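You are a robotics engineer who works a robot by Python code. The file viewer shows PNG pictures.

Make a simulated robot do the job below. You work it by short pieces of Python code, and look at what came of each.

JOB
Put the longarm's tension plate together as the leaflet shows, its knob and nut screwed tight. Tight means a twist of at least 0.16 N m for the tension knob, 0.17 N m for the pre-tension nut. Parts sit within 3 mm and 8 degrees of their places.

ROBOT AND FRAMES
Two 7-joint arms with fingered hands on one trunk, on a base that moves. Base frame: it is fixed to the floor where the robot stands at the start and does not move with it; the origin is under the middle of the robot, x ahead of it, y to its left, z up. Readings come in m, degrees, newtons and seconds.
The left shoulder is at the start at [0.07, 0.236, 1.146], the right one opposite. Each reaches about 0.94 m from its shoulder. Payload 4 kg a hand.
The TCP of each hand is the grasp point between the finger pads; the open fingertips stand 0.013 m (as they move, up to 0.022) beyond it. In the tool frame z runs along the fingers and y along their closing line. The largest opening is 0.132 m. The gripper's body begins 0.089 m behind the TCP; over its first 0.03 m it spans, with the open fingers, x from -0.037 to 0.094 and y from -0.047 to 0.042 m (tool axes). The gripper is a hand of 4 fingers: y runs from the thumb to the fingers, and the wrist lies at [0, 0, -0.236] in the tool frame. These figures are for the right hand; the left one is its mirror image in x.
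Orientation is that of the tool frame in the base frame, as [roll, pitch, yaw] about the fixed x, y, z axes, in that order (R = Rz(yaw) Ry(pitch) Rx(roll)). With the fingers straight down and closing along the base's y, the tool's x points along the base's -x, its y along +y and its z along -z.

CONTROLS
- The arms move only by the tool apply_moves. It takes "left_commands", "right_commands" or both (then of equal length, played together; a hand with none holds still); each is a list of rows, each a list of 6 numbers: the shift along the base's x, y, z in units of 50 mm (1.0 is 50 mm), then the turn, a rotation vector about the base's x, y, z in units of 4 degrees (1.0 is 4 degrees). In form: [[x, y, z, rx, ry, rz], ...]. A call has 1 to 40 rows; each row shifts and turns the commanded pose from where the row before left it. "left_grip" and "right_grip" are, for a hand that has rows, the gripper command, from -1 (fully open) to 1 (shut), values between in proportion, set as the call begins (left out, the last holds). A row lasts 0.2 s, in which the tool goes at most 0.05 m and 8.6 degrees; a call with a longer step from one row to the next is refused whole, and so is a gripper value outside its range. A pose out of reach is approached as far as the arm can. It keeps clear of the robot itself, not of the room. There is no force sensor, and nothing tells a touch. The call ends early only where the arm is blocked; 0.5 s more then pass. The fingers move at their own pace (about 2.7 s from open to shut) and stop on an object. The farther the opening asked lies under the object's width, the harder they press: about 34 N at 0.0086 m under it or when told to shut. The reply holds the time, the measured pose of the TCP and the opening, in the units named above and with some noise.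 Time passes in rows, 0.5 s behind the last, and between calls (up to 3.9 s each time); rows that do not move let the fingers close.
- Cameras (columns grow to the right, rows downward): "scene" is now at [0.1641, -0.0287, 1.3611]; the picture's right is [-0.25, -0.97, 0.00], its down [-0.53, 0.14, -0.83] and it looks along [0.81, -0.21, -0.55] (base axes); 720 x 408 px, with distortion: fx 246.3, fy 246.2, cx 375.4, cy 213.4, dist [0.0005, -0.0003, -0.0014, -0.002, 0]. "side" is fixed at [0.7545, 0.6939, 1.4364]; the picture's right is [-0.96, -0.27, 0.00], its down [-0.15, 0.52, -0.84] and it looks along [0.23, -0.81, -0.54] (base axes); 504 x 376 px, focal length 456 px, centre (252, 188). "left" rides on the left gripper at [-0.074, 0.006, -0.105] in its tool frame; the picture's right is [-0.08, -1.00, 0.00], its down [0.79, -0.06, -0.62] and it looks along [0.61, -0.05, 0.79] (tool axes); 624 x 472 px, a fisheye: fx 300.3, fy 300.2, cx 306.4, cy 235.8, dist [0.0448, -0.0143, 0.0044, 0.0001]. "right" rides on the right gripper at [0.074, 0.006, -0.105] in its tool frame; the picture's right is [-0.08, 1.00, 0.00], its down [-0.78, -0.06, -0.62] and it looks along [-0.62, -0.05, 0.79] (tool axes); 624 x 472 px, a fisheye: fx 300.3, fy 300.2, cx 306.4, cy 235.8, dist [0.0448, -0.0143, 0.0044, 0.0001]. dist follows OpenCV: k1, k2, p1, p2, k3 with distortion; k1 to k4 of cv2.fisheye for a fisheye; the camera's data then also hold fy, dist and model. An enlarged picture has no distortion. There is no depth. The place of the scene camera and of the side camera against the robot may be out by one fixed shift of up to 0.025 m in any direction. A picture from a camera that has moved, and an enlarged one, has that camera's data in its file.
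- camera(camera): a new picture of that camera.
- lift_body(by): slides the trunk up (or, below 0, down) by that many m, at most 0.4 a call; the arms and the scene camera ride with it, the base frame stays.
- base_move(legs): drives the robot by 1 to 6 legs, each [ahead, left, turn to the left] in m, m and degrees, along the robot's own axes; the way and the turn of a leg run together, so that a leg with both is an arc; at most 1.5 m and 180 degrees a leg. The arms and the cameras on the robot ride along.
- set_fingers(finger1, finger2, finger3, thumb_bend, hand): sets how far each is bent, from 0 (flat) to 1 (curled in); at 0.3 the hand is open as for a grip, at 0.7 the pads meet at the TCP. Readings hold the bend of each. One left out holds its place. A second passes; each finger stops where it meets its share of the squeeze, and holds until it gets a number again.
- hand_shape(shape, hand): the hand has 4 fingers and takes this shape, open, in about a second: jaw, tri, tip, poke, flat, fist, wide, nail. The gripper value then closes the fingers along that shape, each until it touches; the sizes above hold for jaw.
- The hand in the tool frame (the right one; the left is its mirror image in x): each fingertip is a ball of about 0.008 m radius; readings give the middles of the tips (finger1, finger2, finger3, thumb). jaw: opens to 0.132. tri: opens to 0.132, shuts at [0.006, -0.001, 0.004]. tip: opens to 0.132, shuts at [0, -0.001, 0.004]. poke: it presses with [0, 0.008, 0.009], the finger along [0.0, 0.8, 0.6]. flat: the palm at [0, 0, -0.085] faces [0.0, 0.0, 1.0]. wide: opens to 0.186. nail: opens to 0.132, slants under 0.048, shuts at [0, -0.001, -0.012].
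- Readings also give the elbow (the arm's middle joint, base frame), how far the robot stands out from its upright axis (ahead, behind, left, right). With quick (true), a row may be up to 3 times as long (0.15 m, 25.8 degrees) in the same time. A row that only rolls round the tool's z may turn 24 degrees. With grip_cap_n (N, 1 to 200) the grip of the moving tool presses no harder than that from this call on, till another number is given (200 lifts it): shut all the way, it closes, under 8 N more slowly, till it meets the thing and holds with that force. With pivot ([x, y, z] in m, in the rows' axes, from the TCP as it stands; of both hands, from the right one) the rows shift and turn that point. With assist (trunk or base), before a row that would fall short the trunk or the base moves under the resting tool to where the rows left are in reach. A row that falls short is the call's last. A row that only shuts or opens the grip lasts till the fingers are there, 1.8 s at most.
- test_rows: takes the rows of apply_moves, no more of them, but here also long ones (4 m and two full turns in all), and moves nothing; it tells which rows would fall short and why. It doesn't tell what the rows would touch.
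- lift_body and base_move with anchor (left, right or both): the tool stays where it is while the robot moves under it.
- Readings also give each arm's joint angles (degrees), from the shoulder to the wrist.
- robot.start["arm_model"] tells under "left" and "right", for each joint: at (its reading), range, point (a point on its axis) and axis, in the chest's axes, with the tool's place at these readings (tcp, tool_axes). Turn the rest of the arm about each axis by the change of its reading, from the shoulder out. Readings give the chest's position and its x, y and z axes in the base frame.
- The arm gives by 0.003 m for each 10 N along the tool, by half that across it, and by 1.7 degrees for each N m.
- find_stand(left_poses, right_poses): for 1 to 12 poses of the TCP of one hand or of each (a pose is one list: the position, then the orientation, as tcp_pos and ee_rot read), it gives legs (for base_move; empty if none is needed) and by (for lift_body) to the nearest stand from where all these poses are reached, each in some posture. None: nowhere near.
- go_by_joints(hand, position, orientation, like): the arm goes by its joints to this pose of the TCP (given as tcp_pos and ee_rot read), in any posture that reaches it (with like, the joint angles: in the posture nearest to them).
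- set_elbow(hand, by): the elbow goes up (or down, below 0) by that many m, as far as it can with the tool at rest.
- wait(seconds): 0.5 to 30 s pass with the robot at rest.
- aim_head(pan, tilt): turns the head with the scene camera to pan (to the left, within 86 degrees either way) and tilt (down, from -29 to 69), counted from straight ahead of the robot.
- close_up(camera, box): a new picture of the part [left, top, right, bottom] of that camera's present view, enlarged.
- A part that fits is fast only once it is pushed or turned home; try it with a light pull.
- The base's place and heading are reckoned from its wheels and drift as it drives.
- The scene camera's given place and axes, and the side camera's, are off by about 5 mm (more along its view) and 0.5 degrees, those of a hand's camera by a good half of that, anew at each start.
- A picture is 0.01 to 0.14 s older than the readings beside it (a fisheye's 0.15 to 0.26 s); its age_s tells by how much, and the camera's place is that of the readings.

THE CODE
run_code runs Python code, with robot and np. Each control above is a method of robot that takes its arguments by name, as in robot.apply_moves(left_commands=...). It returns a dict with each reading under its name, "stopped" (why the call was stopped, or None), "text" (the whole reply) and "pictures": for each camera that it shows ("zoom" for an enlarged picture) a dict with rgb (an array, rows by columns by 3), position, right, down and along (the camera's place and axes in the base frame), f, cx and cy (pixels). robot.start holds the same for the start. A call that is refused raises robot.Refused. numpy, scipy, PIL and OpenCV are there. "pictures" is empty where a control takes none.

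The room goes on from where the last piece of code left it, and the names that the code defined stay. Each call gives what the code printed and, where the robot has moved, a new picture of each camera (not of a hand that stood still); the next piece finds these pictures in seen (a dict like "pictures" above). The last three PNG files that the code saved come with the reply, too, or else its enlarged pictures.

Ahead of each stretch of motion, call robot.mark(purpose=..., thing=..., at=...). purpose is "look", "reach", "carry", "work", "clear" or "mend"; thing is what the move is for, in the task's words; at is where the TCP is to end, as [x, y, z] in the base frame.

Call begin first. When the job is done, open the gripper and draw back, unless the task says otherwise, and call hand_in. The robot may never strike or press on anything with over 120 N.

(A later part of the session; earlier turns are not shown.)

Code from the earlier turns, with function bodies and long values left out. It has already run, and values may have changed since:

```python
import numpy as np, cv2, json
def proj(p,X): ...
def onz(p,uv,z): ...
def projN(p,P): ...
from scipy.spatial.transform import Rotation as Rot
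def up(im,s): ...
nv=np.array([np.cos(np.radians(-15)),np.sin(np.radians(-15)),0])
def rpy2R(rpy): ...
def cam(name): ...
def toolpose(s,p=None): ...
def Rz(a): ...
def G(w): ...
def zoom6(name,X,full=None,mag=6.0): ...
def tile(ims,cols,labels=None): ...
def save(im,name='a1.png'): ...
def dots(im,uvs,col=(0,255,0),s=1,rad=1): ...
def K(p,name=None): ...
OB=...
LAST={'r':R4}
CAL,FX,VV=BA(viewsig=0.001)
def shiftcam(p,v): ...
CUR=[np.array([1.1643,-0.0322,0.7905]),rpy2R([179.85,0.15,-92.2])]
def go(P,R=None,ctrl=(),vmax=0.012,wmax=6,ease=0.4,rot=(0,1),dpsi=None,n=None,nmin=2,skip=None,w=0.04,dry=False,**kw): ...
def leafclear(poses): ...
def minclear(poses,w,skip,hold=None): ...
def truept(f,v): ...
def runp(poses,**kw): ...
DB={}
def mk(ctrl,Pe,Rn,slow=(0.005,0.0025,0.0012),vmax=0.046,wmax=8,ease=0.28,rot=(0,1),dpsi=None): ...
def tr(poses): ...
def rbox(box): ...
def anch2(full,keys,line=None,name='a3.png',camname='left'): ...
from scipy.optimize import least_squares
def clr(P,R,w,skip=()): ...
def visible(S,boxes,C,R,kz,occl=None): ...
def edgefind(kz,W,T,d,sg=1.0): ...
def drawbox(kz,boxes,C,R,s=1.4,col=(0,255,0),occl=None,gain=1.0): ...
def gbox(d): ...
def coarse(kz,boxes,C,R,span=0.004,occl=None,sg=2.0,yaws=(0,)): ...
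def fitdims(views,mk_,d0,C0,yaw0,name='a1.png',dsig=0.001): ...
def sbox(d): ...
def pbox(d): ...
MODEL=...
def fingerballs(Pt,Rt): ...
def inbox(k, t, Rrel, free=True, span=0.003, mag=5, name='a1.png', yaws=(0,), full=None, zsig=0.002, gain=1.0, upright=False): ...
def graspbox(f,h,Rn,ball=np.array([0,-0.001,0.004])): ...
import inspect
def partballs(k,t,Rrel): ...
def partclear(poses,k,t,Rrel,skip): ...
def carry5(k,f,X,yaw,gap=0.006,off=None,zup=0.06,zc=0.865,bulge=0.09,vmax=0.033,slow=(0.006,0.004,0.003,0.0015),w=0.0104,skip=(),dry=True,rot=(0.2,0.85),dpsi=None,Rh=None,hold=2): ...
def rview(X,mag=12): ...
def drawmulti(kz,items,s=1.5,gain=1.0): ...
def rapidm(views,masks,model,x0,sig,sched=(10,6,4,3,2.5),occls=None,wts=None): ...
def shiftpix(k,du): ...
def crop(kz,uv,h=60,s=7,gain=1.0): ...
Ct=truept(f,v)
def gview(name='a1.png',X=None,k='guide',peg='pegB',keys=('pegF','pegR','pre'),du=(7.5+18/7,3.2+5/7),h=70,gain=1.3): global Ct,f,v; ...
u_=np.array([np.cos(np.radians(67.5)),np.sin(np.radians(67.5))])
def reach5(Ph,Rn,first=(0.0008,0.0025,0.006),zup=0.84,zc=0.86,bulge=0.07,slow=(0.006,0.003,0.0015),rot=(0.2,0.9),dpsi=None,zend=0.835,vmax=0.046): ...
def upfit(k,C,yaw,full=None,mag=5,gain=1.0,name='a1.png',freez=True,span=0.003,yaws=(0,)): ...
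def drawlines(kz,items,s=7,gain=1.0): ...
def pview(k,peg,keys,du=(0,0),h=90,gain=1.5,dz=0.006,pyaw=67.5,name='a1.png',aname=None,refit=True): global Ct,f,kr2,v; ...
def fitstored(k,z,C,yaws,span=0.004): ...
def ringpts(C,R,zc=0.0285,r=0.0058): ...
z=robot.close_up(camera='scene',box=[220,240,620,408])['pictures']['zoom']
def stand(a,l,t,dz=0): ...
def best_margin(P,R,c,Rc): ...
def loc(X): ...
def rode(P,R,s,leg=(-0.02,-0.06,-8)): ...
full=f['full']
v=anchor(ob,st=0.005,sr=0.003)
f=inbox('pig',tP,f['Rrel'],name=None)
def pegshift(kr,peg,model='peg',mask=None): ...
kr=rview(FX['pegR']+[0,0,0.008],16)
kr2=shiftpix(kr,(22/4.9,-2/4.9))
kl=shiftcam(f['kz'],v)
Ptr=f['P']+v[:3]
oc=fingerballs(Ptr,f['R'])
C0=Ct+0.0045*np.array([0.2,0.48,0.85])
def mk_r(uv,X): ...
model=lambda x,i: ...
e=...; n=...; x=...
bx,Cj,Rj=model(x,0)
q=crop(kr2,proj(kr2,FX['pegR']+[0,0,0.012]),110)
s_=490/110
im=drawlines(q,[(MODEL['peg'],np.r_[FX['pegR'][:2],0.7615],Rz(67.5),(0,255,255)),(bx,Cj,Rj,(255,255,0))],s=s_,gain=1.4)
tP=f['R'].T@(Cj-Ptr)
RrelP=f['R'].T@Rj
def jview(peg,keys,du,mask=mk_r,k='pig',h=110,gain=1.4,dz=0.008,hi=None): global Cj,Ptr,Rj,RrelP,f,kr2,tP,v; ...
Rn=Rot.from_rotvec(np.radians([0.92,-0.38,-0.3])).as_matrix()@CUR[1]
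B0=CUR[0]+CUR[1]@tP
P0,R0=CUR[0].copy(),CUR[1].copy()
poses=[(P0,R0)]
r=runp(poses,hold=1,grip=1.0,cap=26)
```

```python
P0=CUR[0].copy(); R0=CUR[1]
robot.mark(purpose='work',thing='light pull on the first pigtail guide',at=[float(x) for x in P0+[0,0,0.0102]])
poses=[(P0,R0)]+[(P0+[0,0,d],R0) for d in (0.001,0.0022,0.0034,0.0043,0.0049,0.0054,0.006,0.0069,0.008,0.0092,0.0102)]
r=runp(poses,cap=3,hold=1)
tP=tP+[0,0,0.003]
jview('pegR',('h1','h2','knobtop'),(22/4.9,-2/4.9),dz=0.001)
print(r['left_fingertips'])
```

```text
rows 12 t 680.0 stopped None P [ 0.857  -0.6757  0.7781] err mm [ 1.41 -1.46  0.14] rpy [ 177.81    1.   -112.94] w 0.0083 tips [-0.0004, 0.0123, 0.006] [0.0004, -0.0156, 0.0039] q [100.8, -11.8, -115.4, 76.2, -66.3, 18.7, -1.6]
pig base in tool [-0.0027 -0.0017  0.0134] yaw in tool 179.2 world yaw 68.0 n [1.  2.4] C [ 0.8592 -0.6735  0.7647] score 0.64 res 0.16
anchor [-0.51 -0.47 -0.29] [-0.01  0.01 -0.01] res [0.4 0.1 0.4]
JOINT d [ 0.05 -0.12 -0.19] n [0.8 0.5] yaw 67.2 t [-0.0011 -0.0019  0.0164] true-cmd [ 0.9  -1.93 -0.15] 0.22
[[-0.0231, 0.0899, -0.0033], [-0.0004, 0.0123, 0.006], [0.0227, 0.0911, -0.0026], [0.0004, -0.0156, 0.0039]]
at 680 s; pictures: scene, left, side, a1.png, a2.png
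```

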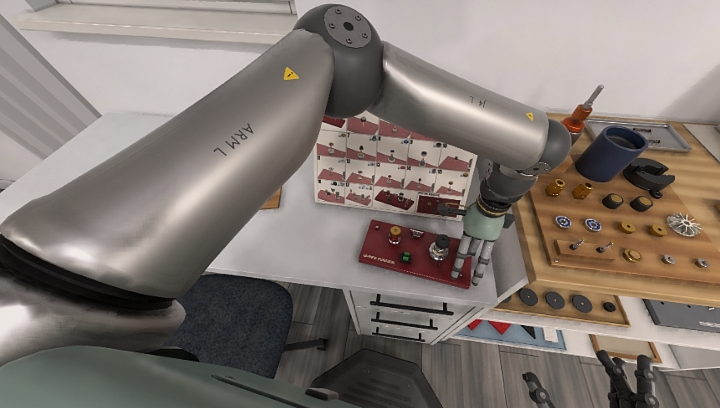

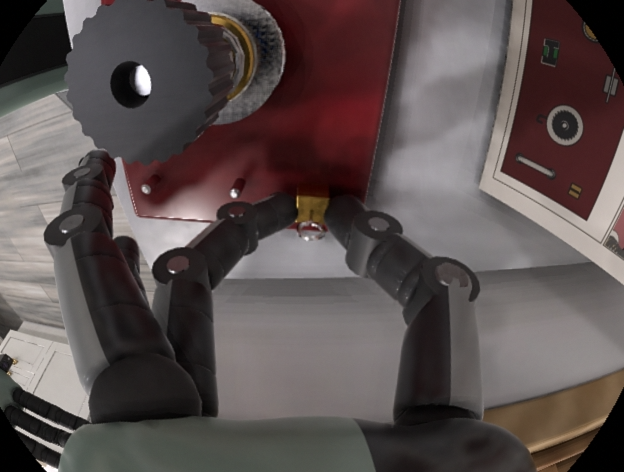

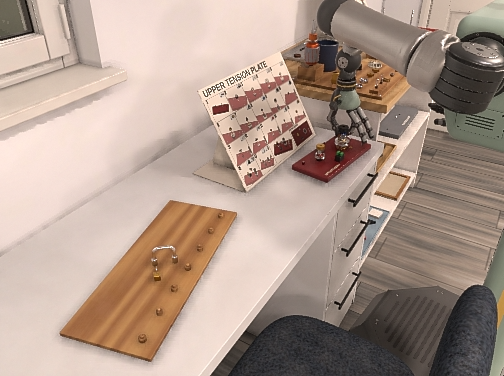

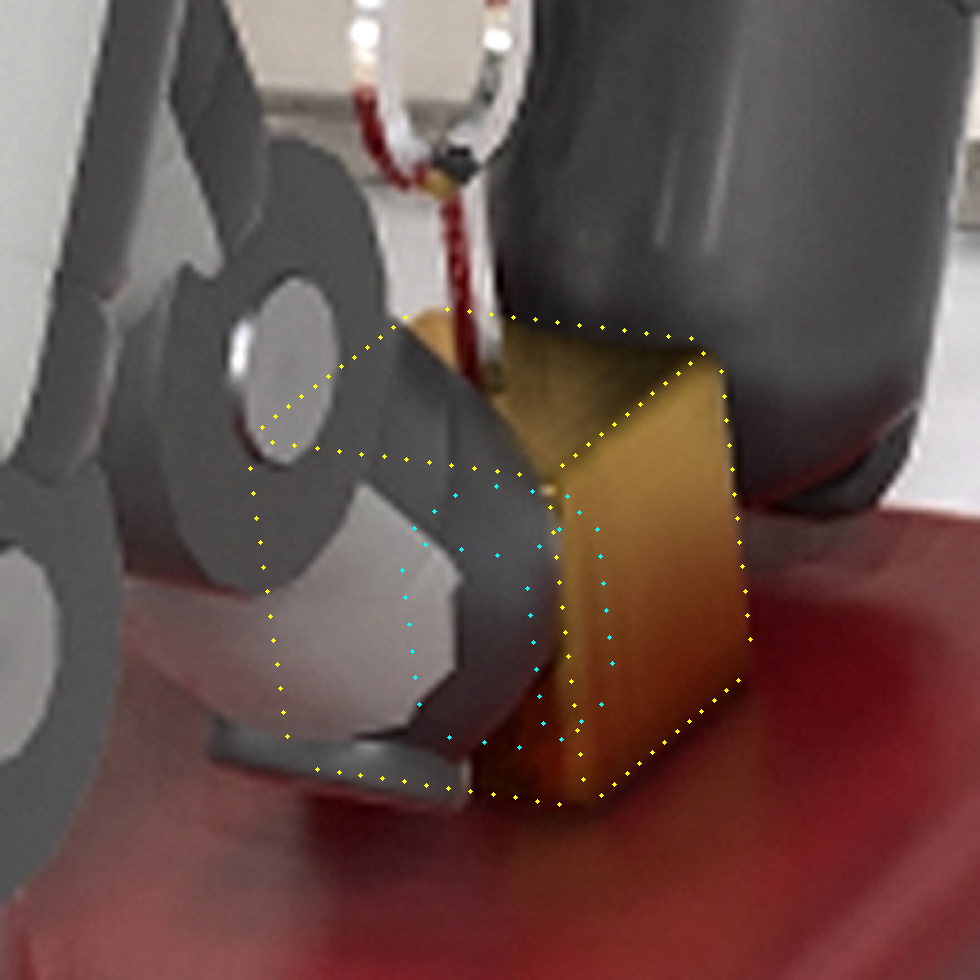

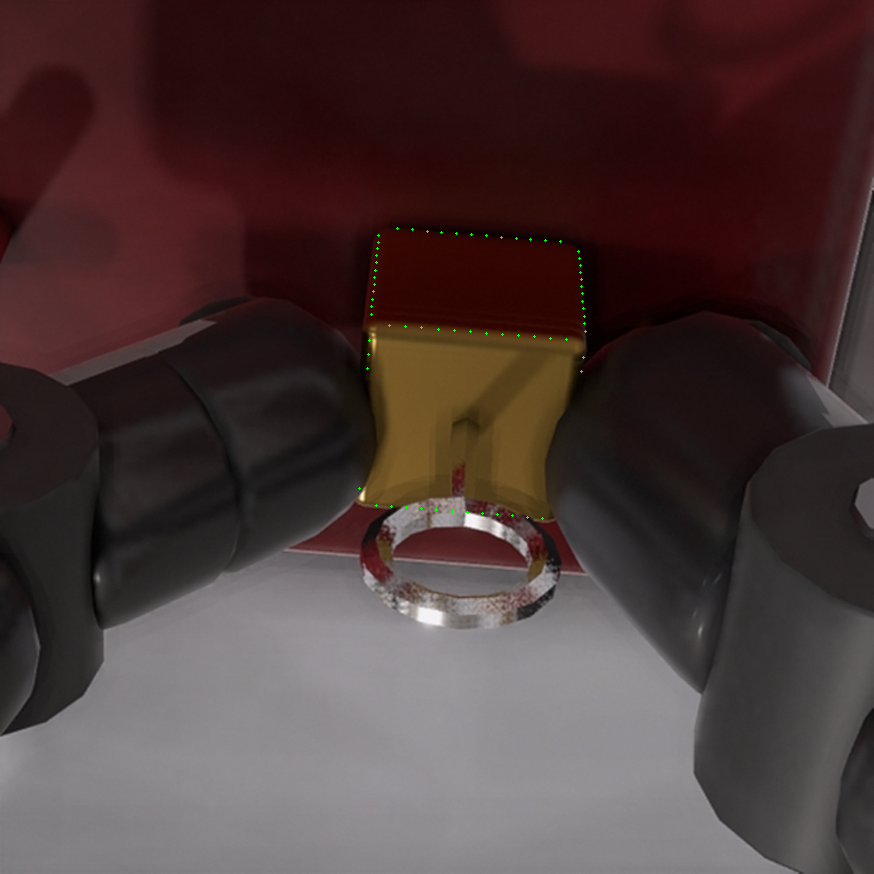

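```python
OB['pigR']=[(*FX['pegR'][:2],0.0098,0.7756)]+[(*(FX['pegR'][:2]+np.array([u_[1],-u_[0]])*s),0.0013,0.7905+np.sqrt(0.0066**2-s*s)) for s in np.linspace(-0.0056,0.0056,7)]
OB.pop('pegR',None)
HD=dict(L=0.022,a=0.0033,Rb=0.012,H=0.047,rf=0.006,hf=0.016)
def hsamples(C,R,o,D=None):
    D=D or HD; L,a,Rb,H,rf,hf=[D[k] for k in ('L','a','Rb','H','rf','hf')]; ol=R.T@(np.array(o)-C); P=[];T=[];tag=[]
    def sil(c,t,r_,g):
        c=np.array(c,float); t=np.array(t,float); w=c-ol; w=w-t*(w@t); dd=np.linalg.norm(w); w/=dd; n=np.cross(t,w); k=r_/dd
        for s in (1,-1): P.append(c+r_*(s*n*np.sqrt(1-k*k)-w*k)); T.append(t); tag.append(g)
    for sg in (1,-1):
        for s in np.linspace(0.15,0.85,8): sil([sg*L,0,hf*s],[0,0,1],rf,0)
        for s in np.linspace(0.25,1,8): sil([sg*L,0,hf+(H-Rb-hf)*s],[0,0,1],a,1)
        for th in np.radians(np.linspace(10,85,8)): sil([sg*(L-Rb+Rb*np.cos(th)),0,H-Rb+Rb*np.sin(th)],[-sg*np.sin(th),0,np.cos(th)],a,2)
        a0=np.arctan2(ol[1],ol[0]-sg*L)
        for th in a0+np.radians(np.linspace(-65,65,11)): P.append([sg*L+rf*np.cos(th),rf*np.sin(th),0]); T.append([-np.sin(th),np.cos(th),0]); tag.append(3)
    for s in np.linspace(-1,1,9): sil([s*(L-Rb),0,H],[1,0,0],a,4)
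    return C+np.array(P)@R.T,np.array(T)@R.T,np.array(tag)
def hfit(views,model,x0,sig,sched=(14,10,7,5,3.5,2.5),keeps=None,wts=None):
    x=np.array(x0,float); x0=x.copy(); sig=np.array(sig,float); wts=wts or [1]*len(views)
    for d in sched:
        Dd=[]
        for i,kz in enumerate(views):
            C,R,D=model(x,i); X,T,tag=hsamples(C,R,kz['position'],D); uv=projN(kz,X)[0]; Hh,Ww=kz['rgb'].shape[:2]
            m=(uv[:,0]>18)&(uv[:,0]<Ww-18)&(uv[:,1]>18)&(uv[:,1]<Hh-18)
            if keeps and keeps[i] is not None: m&=keeps[i](X,uv,tag,kz)
            q,n,w=edgefind(kz,X[m],T[m],d); Dd.append((m,q,n,w*wts[i]))
        def res(x):
            out=[]
            for i,(kz,(m,q,n,w)) in enumerate(zip(views,Dd)):
                C,R,D=model(x,i); e=((projN(kz,hsamples(C,R,kz['position'],D)[0][m])[0]-q)*n).sum(1)*w/1.5; fs=max(d/4,0.7); out.append(np.sign(e)*fs*np.sqrt(np.log1p((e/fs)**2)))
            return np.concatenate([(x-x0)/sig]+out)
        s=least_squares(res,x,x_scale=sig); x=s.x
    return x,np.median(abs(s.fun[len(x):]))
def hdraw(kz,C,R,D=None,s=1.0,gain=1.0,keep=None):
    X,T,tag=hsamples(C,R,kz['position'],D); uv=projN(kz,X)[0]
    if keep: uv=uv[keep(X,uv,tag,kz)]
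    im=up(np.clip(kz['rgb']*float(gain),0,255).astype(np.uint8),s); dots(im,[tuple(x) for x in uv],s=s,col=(0,255,0),rad=1); return im
keys=[('domehover','handle'),('nuthover','handle'),('bluehover','handle'),('senshover','handle')]
KV=[K(DB[k_]) for k_ in keys]
save(tile([hdraw(kz,np.array([1.1545,0.028,0.7497]),Rz(27.5),s=1.1) for kz in KV],2),'a1.png')
```

```text
at 680 s; pictures: a1.png
```

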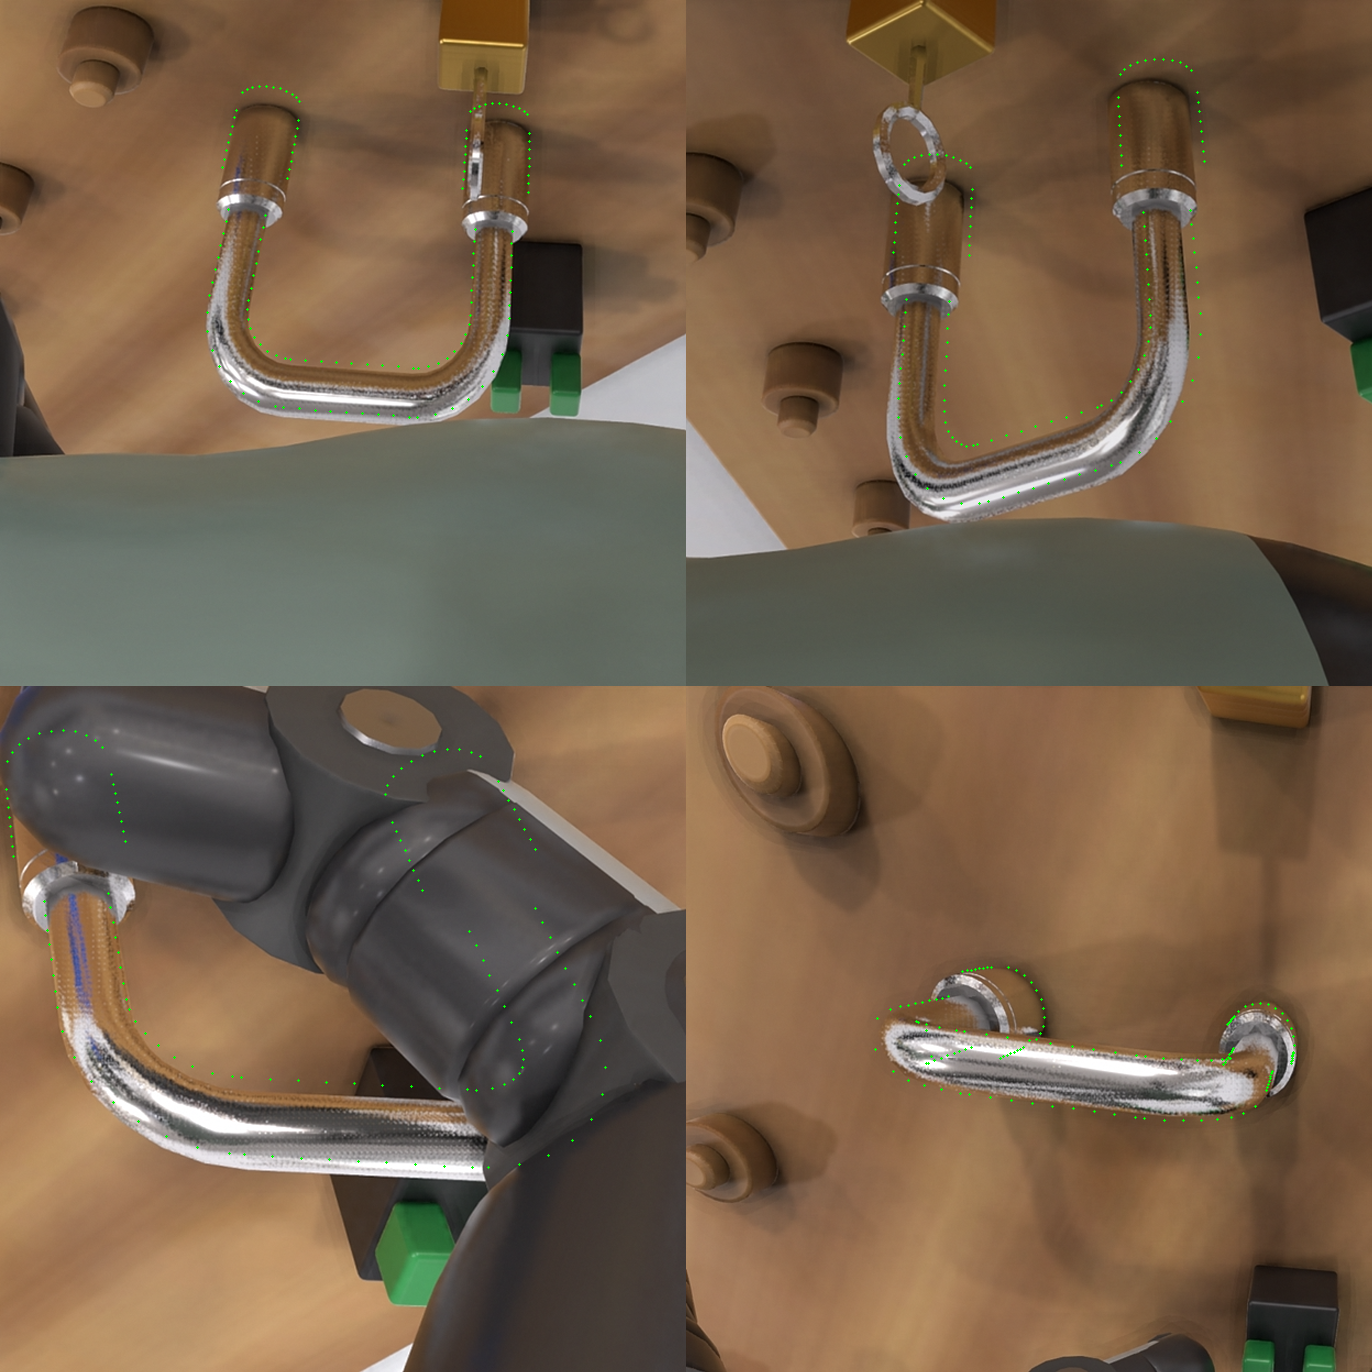

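```python
V3=[KV[0],KV[1],KV[3]]; C0=np.array([1.1545,0.028,0.7497])
ini=[]
for kz,(uv_m,uv_r) in zip(V3,[((268,87),(268,103)),((1158-686,60),(1150-686,80)),((1262-686,1003-686),(1262-686,1003-686))]):
    ini.append((onz(kz,np.array(uv_r)/1.1,0.7497)-onz(kz,np.array(uv_m)/1.1,0.7497)))
print(np.round(ini,4))
def model(x,i):
    D=dict(L=0.022,a=x[0],Rb=x[1],H=x[2],rf=x[3],hf=0.016); o=x[4+4*i:8+4*i]; return C0+ini[i]+o[:3],Rz(27.5+o[3]),D
kp=lambda X,uv,tag,kz:np.ones(len(X),bool)
x,e=hfit(V3,model,np.r_[0.0031,0.012,0.046,0.0058,np.zeros(12)],[0.0005,0.003,0.003,0.0005]+[0.002,0.002,0.001,2]*3)
print(x.round(4),e)
save(tile([hdraw(kz,*model(x,i),s=1.3) for i,kz in enumerate(V3[:2])],2),'a1.png'); save(hdraw(V3[2],*model(x,2),s=1.4),'a2.png')
for i in range(3): print(model(x,i)[0],27.5+x[7+4*i])
```

```text
[[ 0.0023 -0.0052  0.    ]
 [-0.0018 -0.0049  0.    ]
 [ 0.      0.      0.    ]]
[ 0.0031  0.0124  0.0457  0.0057 -0.0012  0.0032  0.0012  0.9153  0.0006  0.0059  0.0038  0.7418 -0.0002 -0.0003 -0.0008 -0.0866] 0.2713749191156609
[1.1556 0.0259 0.7509] 28.415312775549484
[1.1533 0.0289 0.7535] 28.241829692051212
[1.1543 0.0277 0.7489] 27.413396634917355
at 680 s; pictures: a1.png, a2.png
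```

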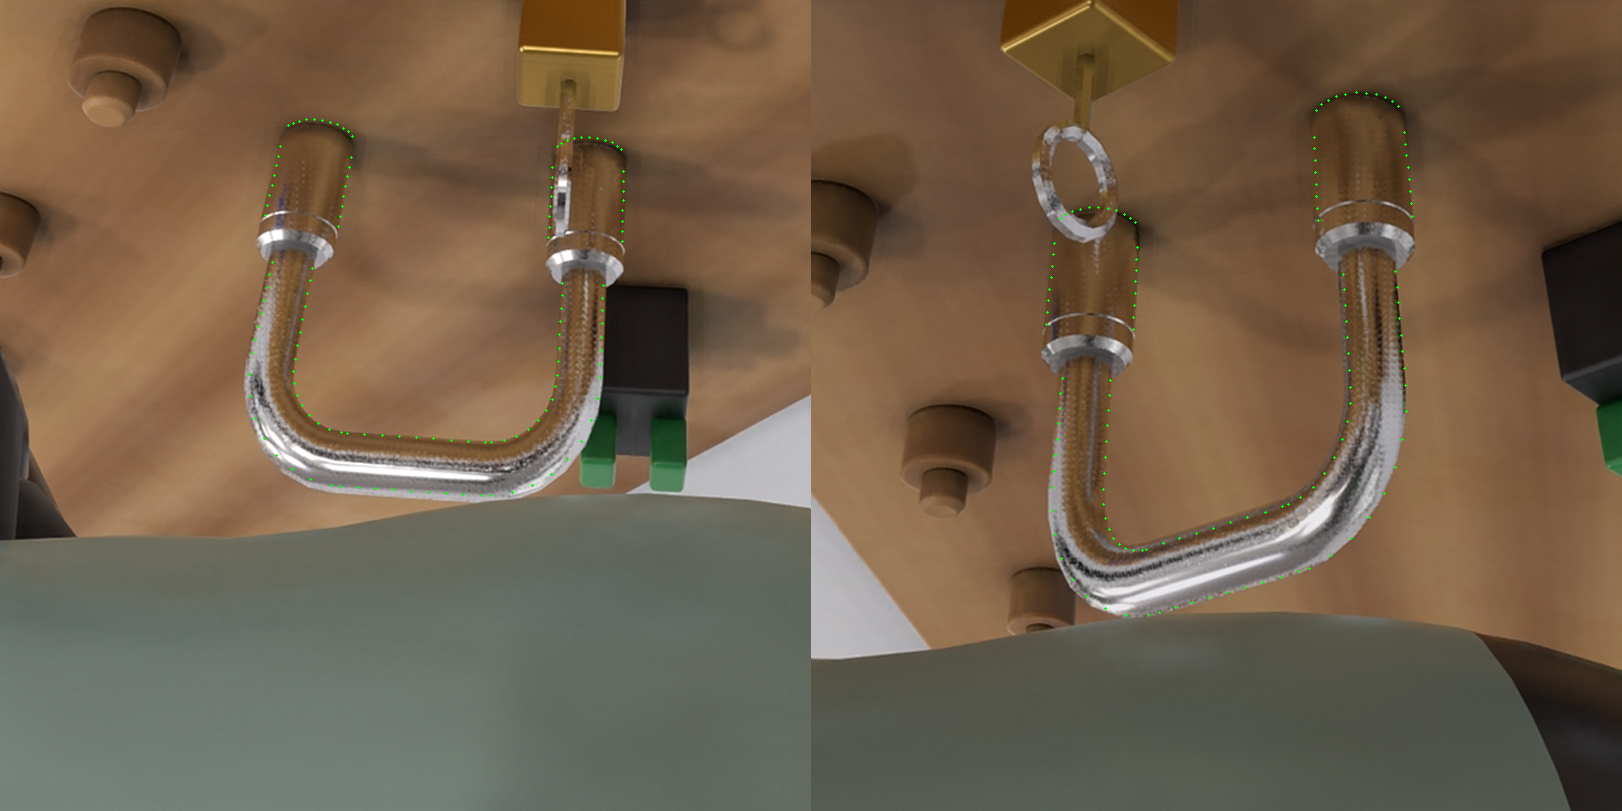

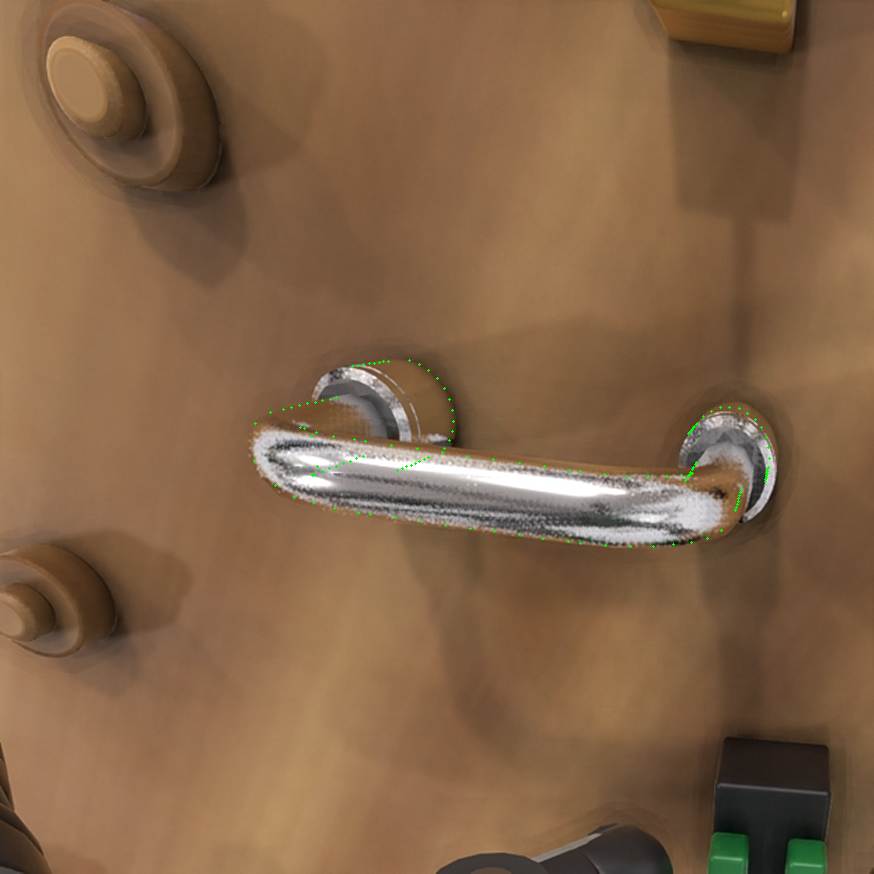

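```python
HD=dict(L=0.022,a=0.0033,Rb=0.0118,H=0.0458,rf=0.0058,hf=0.017)
XH=np.array([1.1545,0.0275,0.7497]); Rn=rpy2R([177.5,0,298.0-360])
Pg=XH+[0,0,0.031]-Rn@np.array([0,-0.001,0.005])-np.array([0.0008,-0.001,0.0007]); Ph=Pg+[0,0,0.009]
P0,R0=CUR[0].copy(),CUR[1].copy()
p1=[(P0,R0)]+[(P0+[0,0,d],R0) for d in (0.0015,0.006,0.016,0.032,0.050)]
print(minclear(p1,0.020,('pigR','plate')),tr(p1))
CUR[0]=p1[-1][0]; A=CUR[0]
m1=A+0.3*(Ph-A)-0.075*nv; m1[2]=0.872; m2=A+0.72*(Ph-A)-0.06*nv; m2[2]=0.865
p2=mk([np.r_[A[:2],0.86],np.r_[A[:2],0.875],np.r_[A[:2]+[-0.005,0.02],0.88],m1,m2,np.r_[Ph[:2],0.86],np.r_[Ph[:2],0.845]],Ph,Rn,slow=(0.006,0.003,0.0015),rot=(0.2,0.9)); CUR[0]=P0
print(len(p2),minclear(p2,0.062,('handle',)),minclear(p2[:-6],0.062,()),leafclear(p2),tr(p1+p2[1:]),clr(Pg,Rn,0.062,('handle',)))
```

```text
(0.0001, 'h1') every row is in reach
25 (0.0206, 'main') (0.0206, 'main') 0.083 every row is in reach ((0.0129, 'pin_felt2'), np.float64(0.254))
at 680 s; pictures: scene, side
```

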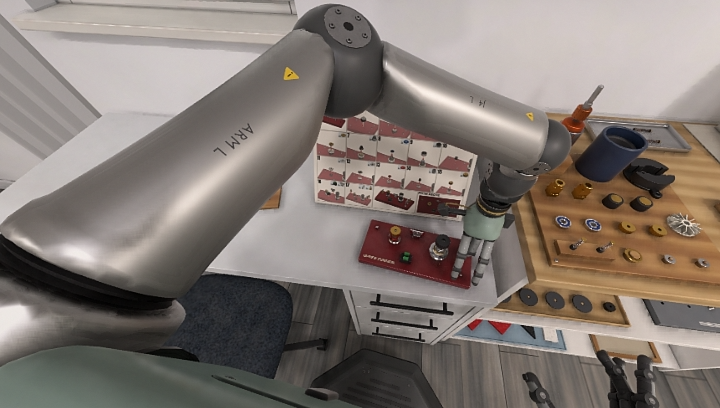

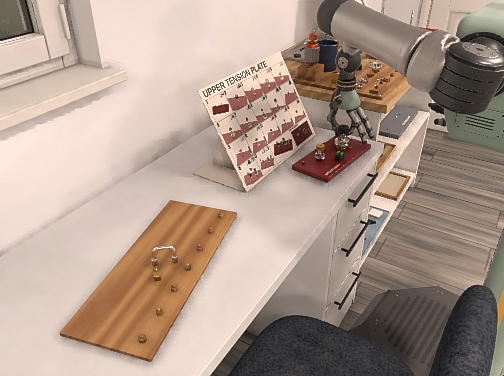

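```python
robot.mark(purpose='clear',thing='first pigtail guide',at=[float(x) for x in p1[-1][0]])
r=runp(p1,grip=G(0.018),cap=9)
if r is not None and r['stopped'] is None:
    DB[('aboveR','full')]=r['pictures']['left']
    robot.mark(purpose='reach',thing='arch thread guide',at=[float(x) for x in Pg])
    r=runp(p2,grip=G(0.061),hold=3)
def ballkeep(oc):
    def kp(X,uv,tag,kz):
        o=np.array(kz['position']); d=X-o; Ld=np.linalg.norm(d,axis=1); d=d/Ld[:,None]; m=np.ones(len(X),bool)
        for c,rr in oc:
            s=np.clip((d@(c-o)),0,Ld); m&=np.linalg.norm(o+d*s[:,None]-c,axis=1)>rr
        return m
    return kp
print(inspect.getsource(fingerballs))
full=cam('left'); Pt,Rt=toolpose('left',full); kz=K(zoom6('left',XH+[0,0,0.025],full,2.6))
save(hdraw(kz,XH,Rz(28),s=1.5),'a1.png')
z=rbox([205,110,325,215]); save(z['rgb'],'a2.png')
```

```text
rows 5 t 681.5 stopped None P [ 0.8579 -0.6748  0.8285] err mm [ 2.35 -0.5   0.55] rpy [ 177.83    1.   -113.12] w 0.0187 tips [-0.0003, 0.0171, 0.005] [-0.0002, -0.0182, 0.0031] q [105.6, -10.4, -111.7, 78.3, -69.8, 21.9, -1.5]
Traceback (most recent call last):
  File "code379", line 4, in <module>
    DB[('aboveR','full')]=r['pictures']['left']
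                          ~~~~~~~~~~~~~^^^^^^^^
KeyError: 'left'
at 681 s; pictures: scene, left, side
```

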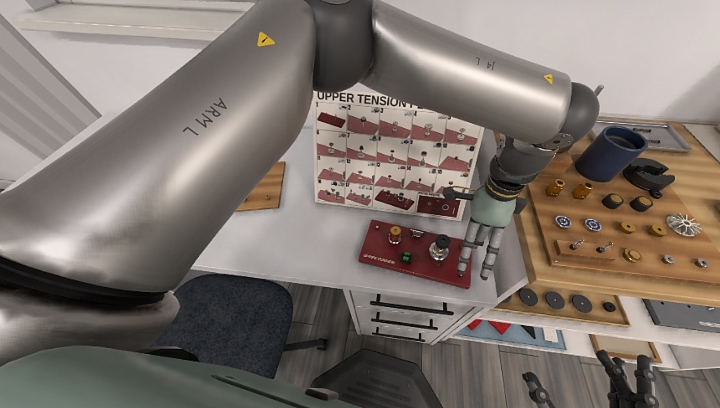

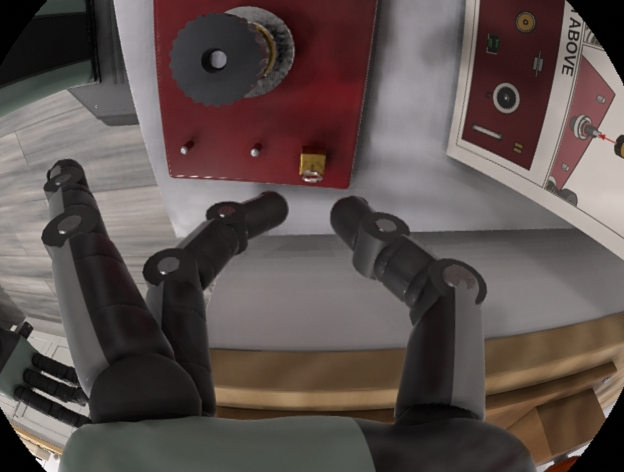

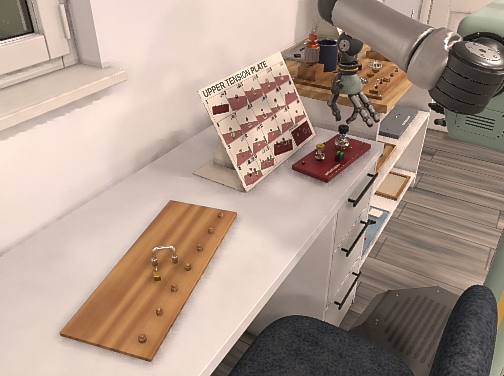

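```python
full=cam('left'); DB[('aboveR','full')]=full
save(zoom6('left',FX['pegR']*0.5+FX['h1']*0.5,full,4)['rgb'],'a3.png')
robot.mark(purpose='reach',thing='arch thread guide',at=[float(x) for x in Pg])
r=runp(p2,grip=G(0.061),hold=3)
full=cam('left'); Pt,Rt=toolpose('left',full); kz=K(zoom6('left',XH+[0,0,0.025],full,2.6))
save(hdraw(kz,XH,Rz(28),s=1.5),'a1.png')
z=rbox([170,110,330,215]); save(z['rgb'],'a2.png')
```

```text
rows 27 t 687.6 stopped None P [1.1551 0.0273 0.7948] err mm [ 2.08 -0.83  0.75] rpy [177.9    0.12 -61.94] w 0.0603 tips [-0.0006, 0.0379, 0.005] [0.0001, -0.04, 0.0033] q [107.4, 63.7, -131.6, 56.3, -73.8, 21.8, -47.1]
at 688 s; pictures: scene, right, left, side, a3.png, a1.png, a2.png
```

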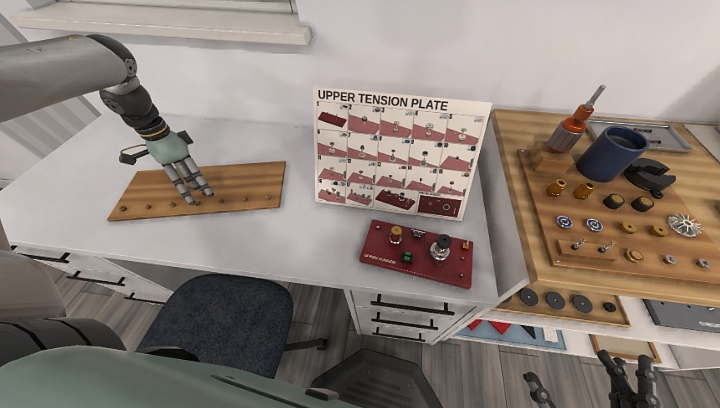

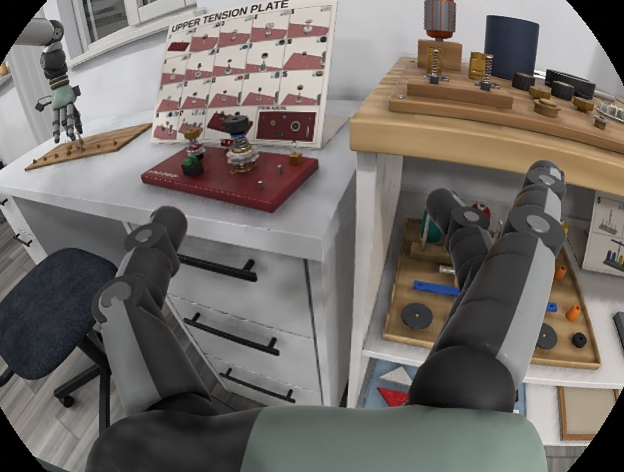

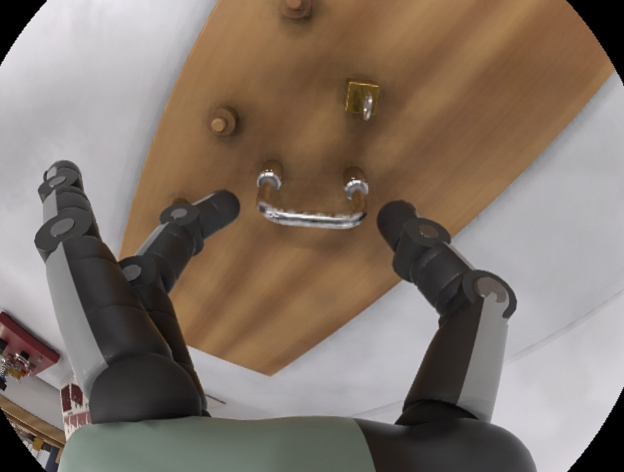

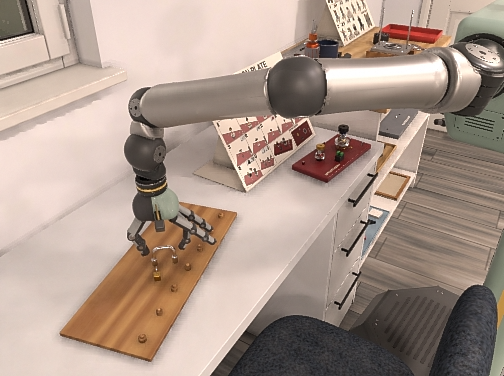

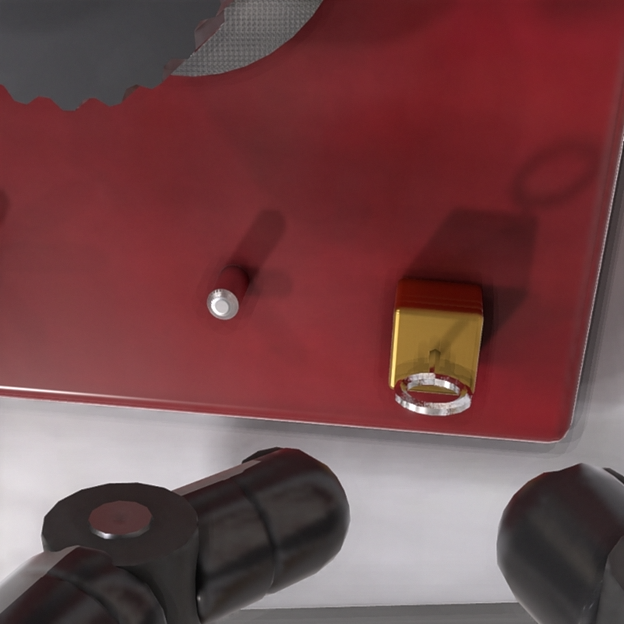

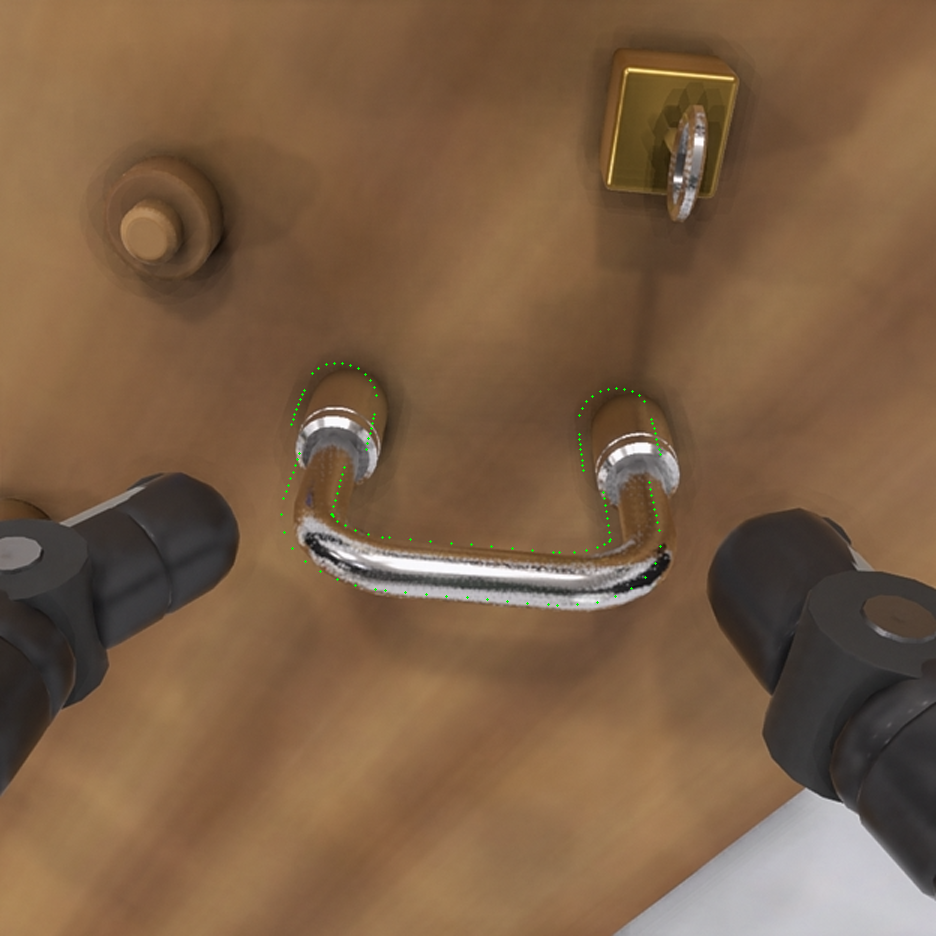

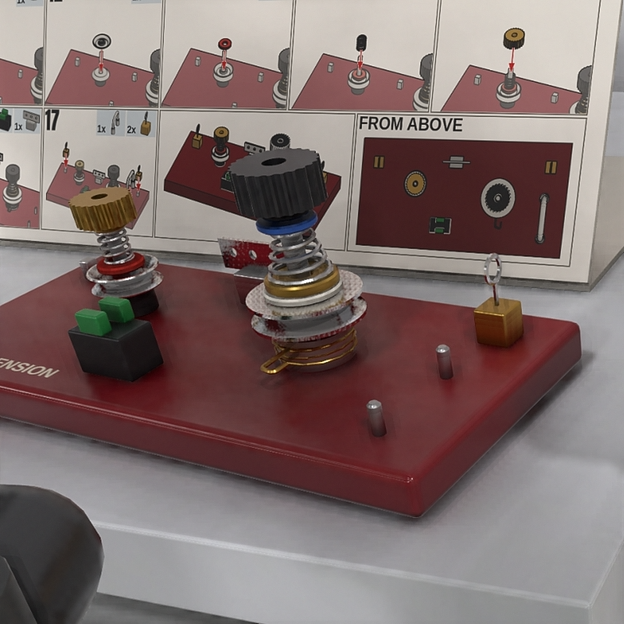

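```python
_hs=hsamples
def hsamples(C,R,o,D=None):
    D=D or HD; X,T,tag=_hs(C,R,o,D); ol=R.T@(np.array(o)-C); P=[];TT=[]
    for sg in (1,-1):
        a0=np.arctan2(ol[1],ol[0]-sg*D['L'])
        for th in a0+np.radians(np.linspace(-110,110,19)): P.append([sg*D['L']+D['rc']*np.cos(th),D['rc']*np.sin(th),D['hc']]); TT.append([-np.sin(th),np.cos(th),0])
    return np.vstack([X,C+np.array(P)@R.T]),np.vstack([T,np.array(TT)@R.T]),np.r_[tag,[5]*len(P)]
def ballkeep(oc):
    def kp(X,uv,tag,kz):
        o=np.array(kz['position']); d=X-o; Ld=np.linalg.norm(d,axis=1); d=d/Ld[:,None]; m=np.ones(len(X),bool)
        for c in oc:
            s=np.clip((d@(c[:3]-o)),0,Ld+0.004); m&=np.linalg.norm(o+d*s[:,None]-c[:3],axis=1)>c[3]+0.0005
        return m
    return kp
kz=K(zoom6('left',XH+[0,0,0.028],full,4)); V4=V3[:2]+[kz]
Cs=[np.array([1.1556,0.0259,0.7509]),np.array([1.1533,0.0289,0.7535]),XH+onz(kz,proj(kz,XH),0.7497)*0+[0.0018,0.0,0]]
def model(x,i):
    D=dict(L=0.022,a=x[0],Rb=x[1],H=x[2],rf=x[3],hf=0.017,rc=x[4],hc=x[5]); o=x[6+4*i:10+4*i]; return Cs[i]+o[:3],Rz(28+o[3]),D
x,e=hfit(V4,model,np.r_[0.0033,0.012,0.0458,0.0058,0.0059,0.0195,np.zeros(12)],[0.0003,0.002,0.002,0.0003,0.0003,0.002]+[0.002,0.002,0.002,2]*3,wts=[1,1,1.5])
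print(x.round(4),e)
save(tile([hdraw(k_,*model(x,i),s=1.2) for i,k_ in enumerate(V4[:2])],2),'a1.png'); save(hdraw(kz,*model(x,2),s=1.6),'a2.png')
C,R,D=model(x,2); print(C,'in tool',Rt.T@(C-Pt))
```

```text
[ 0.0029  0.0124  0.0448  0.0059  0.0058  0.0169 -0.0006  0.0017  0.0014  0.348   0.0004  0.0033  0.0025  1.6423 -0.0002  0.0011  0.0027  0.5142] 0.29217275179737556
[1.1561 0.0286 0.7524] in tool [-0.0006 -0.003   0.0423]
at 688 s; pictures: a1.png, a2.png
```

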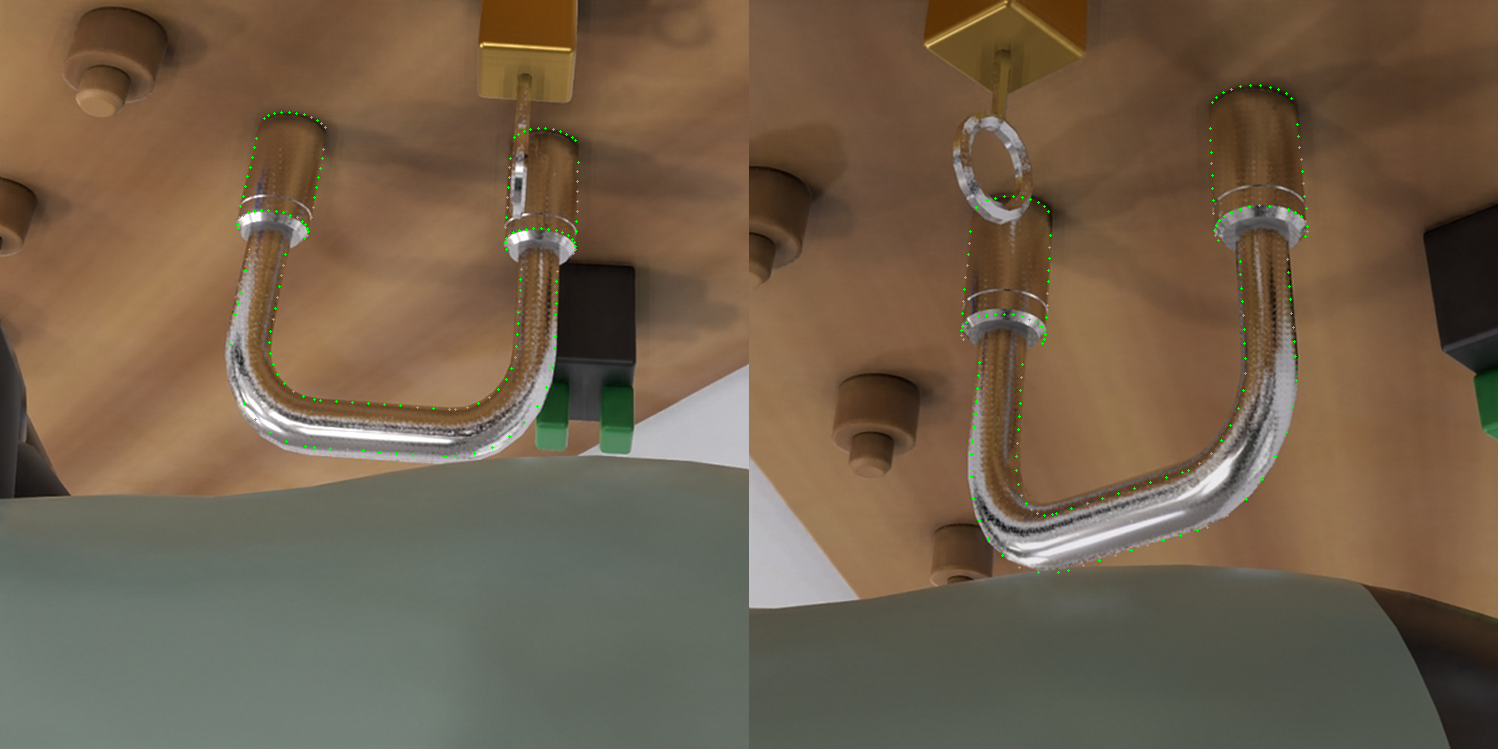

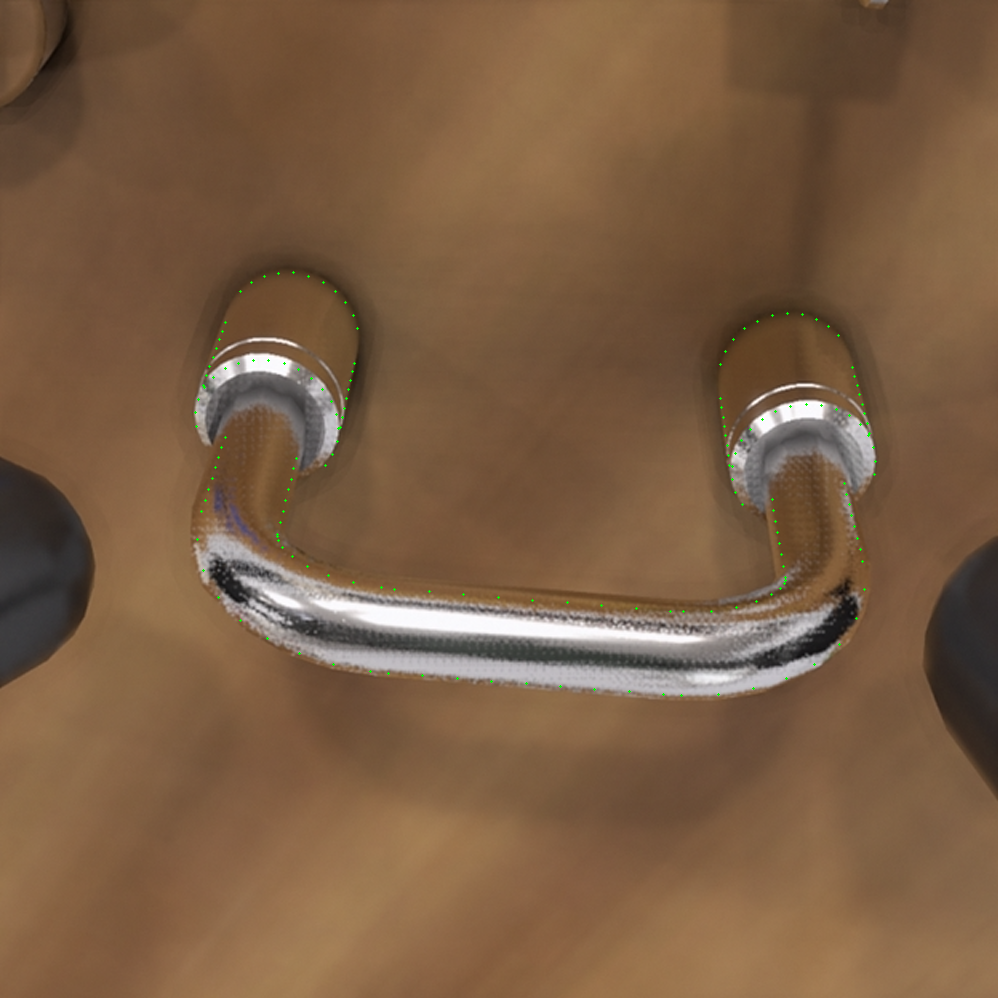

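```python
HD=dict(L=0.022,a=0.003,Rb=0.0124,H=0.0448,rf=0.0059,hf=0.015,rc=0.0059,hc=0.0165)
def hpose(t,Rrel,free=False,name='a1.png',mag=3.4,gain=1.0,sched=(12,8,5,3.5,2.5),balls=True):
    full=cam('left'); Pt,Rt=toolpose('left',full); C0=Pt+Rt@np.array(t); R0=Rt@Rrel
    if not free: R0=Rz(np.degrees(np.arctan2(R0[1,0],R0[0,0])))
    kz=K(zoom6('left',C0+R0@[0,0,0.026],full,mag)); oc=fingerballs(Pt,Rt); kp=ballkeep(oc); a=3 if free else 0.02
    model=lambda x,i:(C0+x[:3],Rot.from_rotvec(np.radians(x[3:])).as_matrix()@R0,HD)
    x,e=hfit([kz],model,np.zeros(6),[0.002,0.002,0.002,a,a,3],sched=sched,keeps=[kp]); C,R,_=model(x,0)
    f=dict(C=C,Rw=R,t=Rt.T@(C-Pt),Rrel=Rt.T@R,kz=kz,full=full,P=Pt,R=Rt,oc=oc)
    tp=np.array(LAST['r']['left_fingertips'])[[1,3]]; bl=(tp-f['t'])@f['Rrel']
    print('arch base in tool',f['t'],'yaw',round(np.degrees(np.arctan2(R[1,0],R[0,0])),1),'n',np.degrees(R[:2,2]).round(1),'C',C,'res',round(e,2),'\nballs in arch frame mm',(bl*1e3).round(1).tolist())
    if name:
        s=1.6; im=hdraw(kz,C,R,s=s,gain=gain,keep=kp)
        if balls:
            for p in tp:
                X=Pt+Rt@p; u=np.array(proj(kz,X))*s; rr=np.linalg.norm(np.array(proj(kz,X+0.008*np.array(kz['down'])))*s-u); cv2.circle(im,tuple(int(a_) for a_ in u),int(rr),(255,0,0),1); cv2.circle(im,tuple(int(a_) for a_ in u),2,(255,0,0),-1)
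        save(im,name)
    return f
f=hpose(Rt.T@(C-Pt),Rt.T@R,name=None)
yw=np.degrees(np.arctan2(f['Rw'][1,0],f['Rw'][0,0])); Rn=rpy2R([177.5,0,yw-90-0.1]); bm=np.array([-0.0002,-0.001,0.0042])
Pg=graspbox(f,0.0285,Rn,bm)+[-0.0003,0.0001,0.0002]; print(Pg-CUR[0])
r=go(Pg,Rn,vmax=0.005,hold=1)
f=hpose(bm+Rn.T@[0,0,-0.0285],Rn.T@f['Rw'],mag=2.8)
```

```text
arch base in tool [-0.0008 -0.003   0.0421] yaw 28.3 n [-0.  0.] C [1.156  0.0287 0.7526] res 0.24 
balls in arch frame mm [[-39.5, -0.0, 38.6], [38.4, -1.1, 37.4]]
[-0.      0.001  -0.0092]
rows 5 t 688.7 stopped None P [1.1541 0.0273 0.786 ] err mm [ 1.14 -1.8   1.17] rpy [177.7    0.2  -61.41] w 0.0603 tips [-0.0006, 0.0379, 0.005] [0.0001, -0.04, 0.0033] q [105.9, 63.6, -131.3, 55.9, -72.7, 22.1, -46.4]
arch base in tool [-0.0012 -0.0037  0.0336] yaw 28.5 n [-0.  0.] C [1.1555 0.0295 0.7523] res 0.24 
balls in arch frame mm [[-40.4, -0.8, 30.2], [37.5, -1.3, 28.8]]
at 689 s; pictures: scene, left, side, a1.png
```

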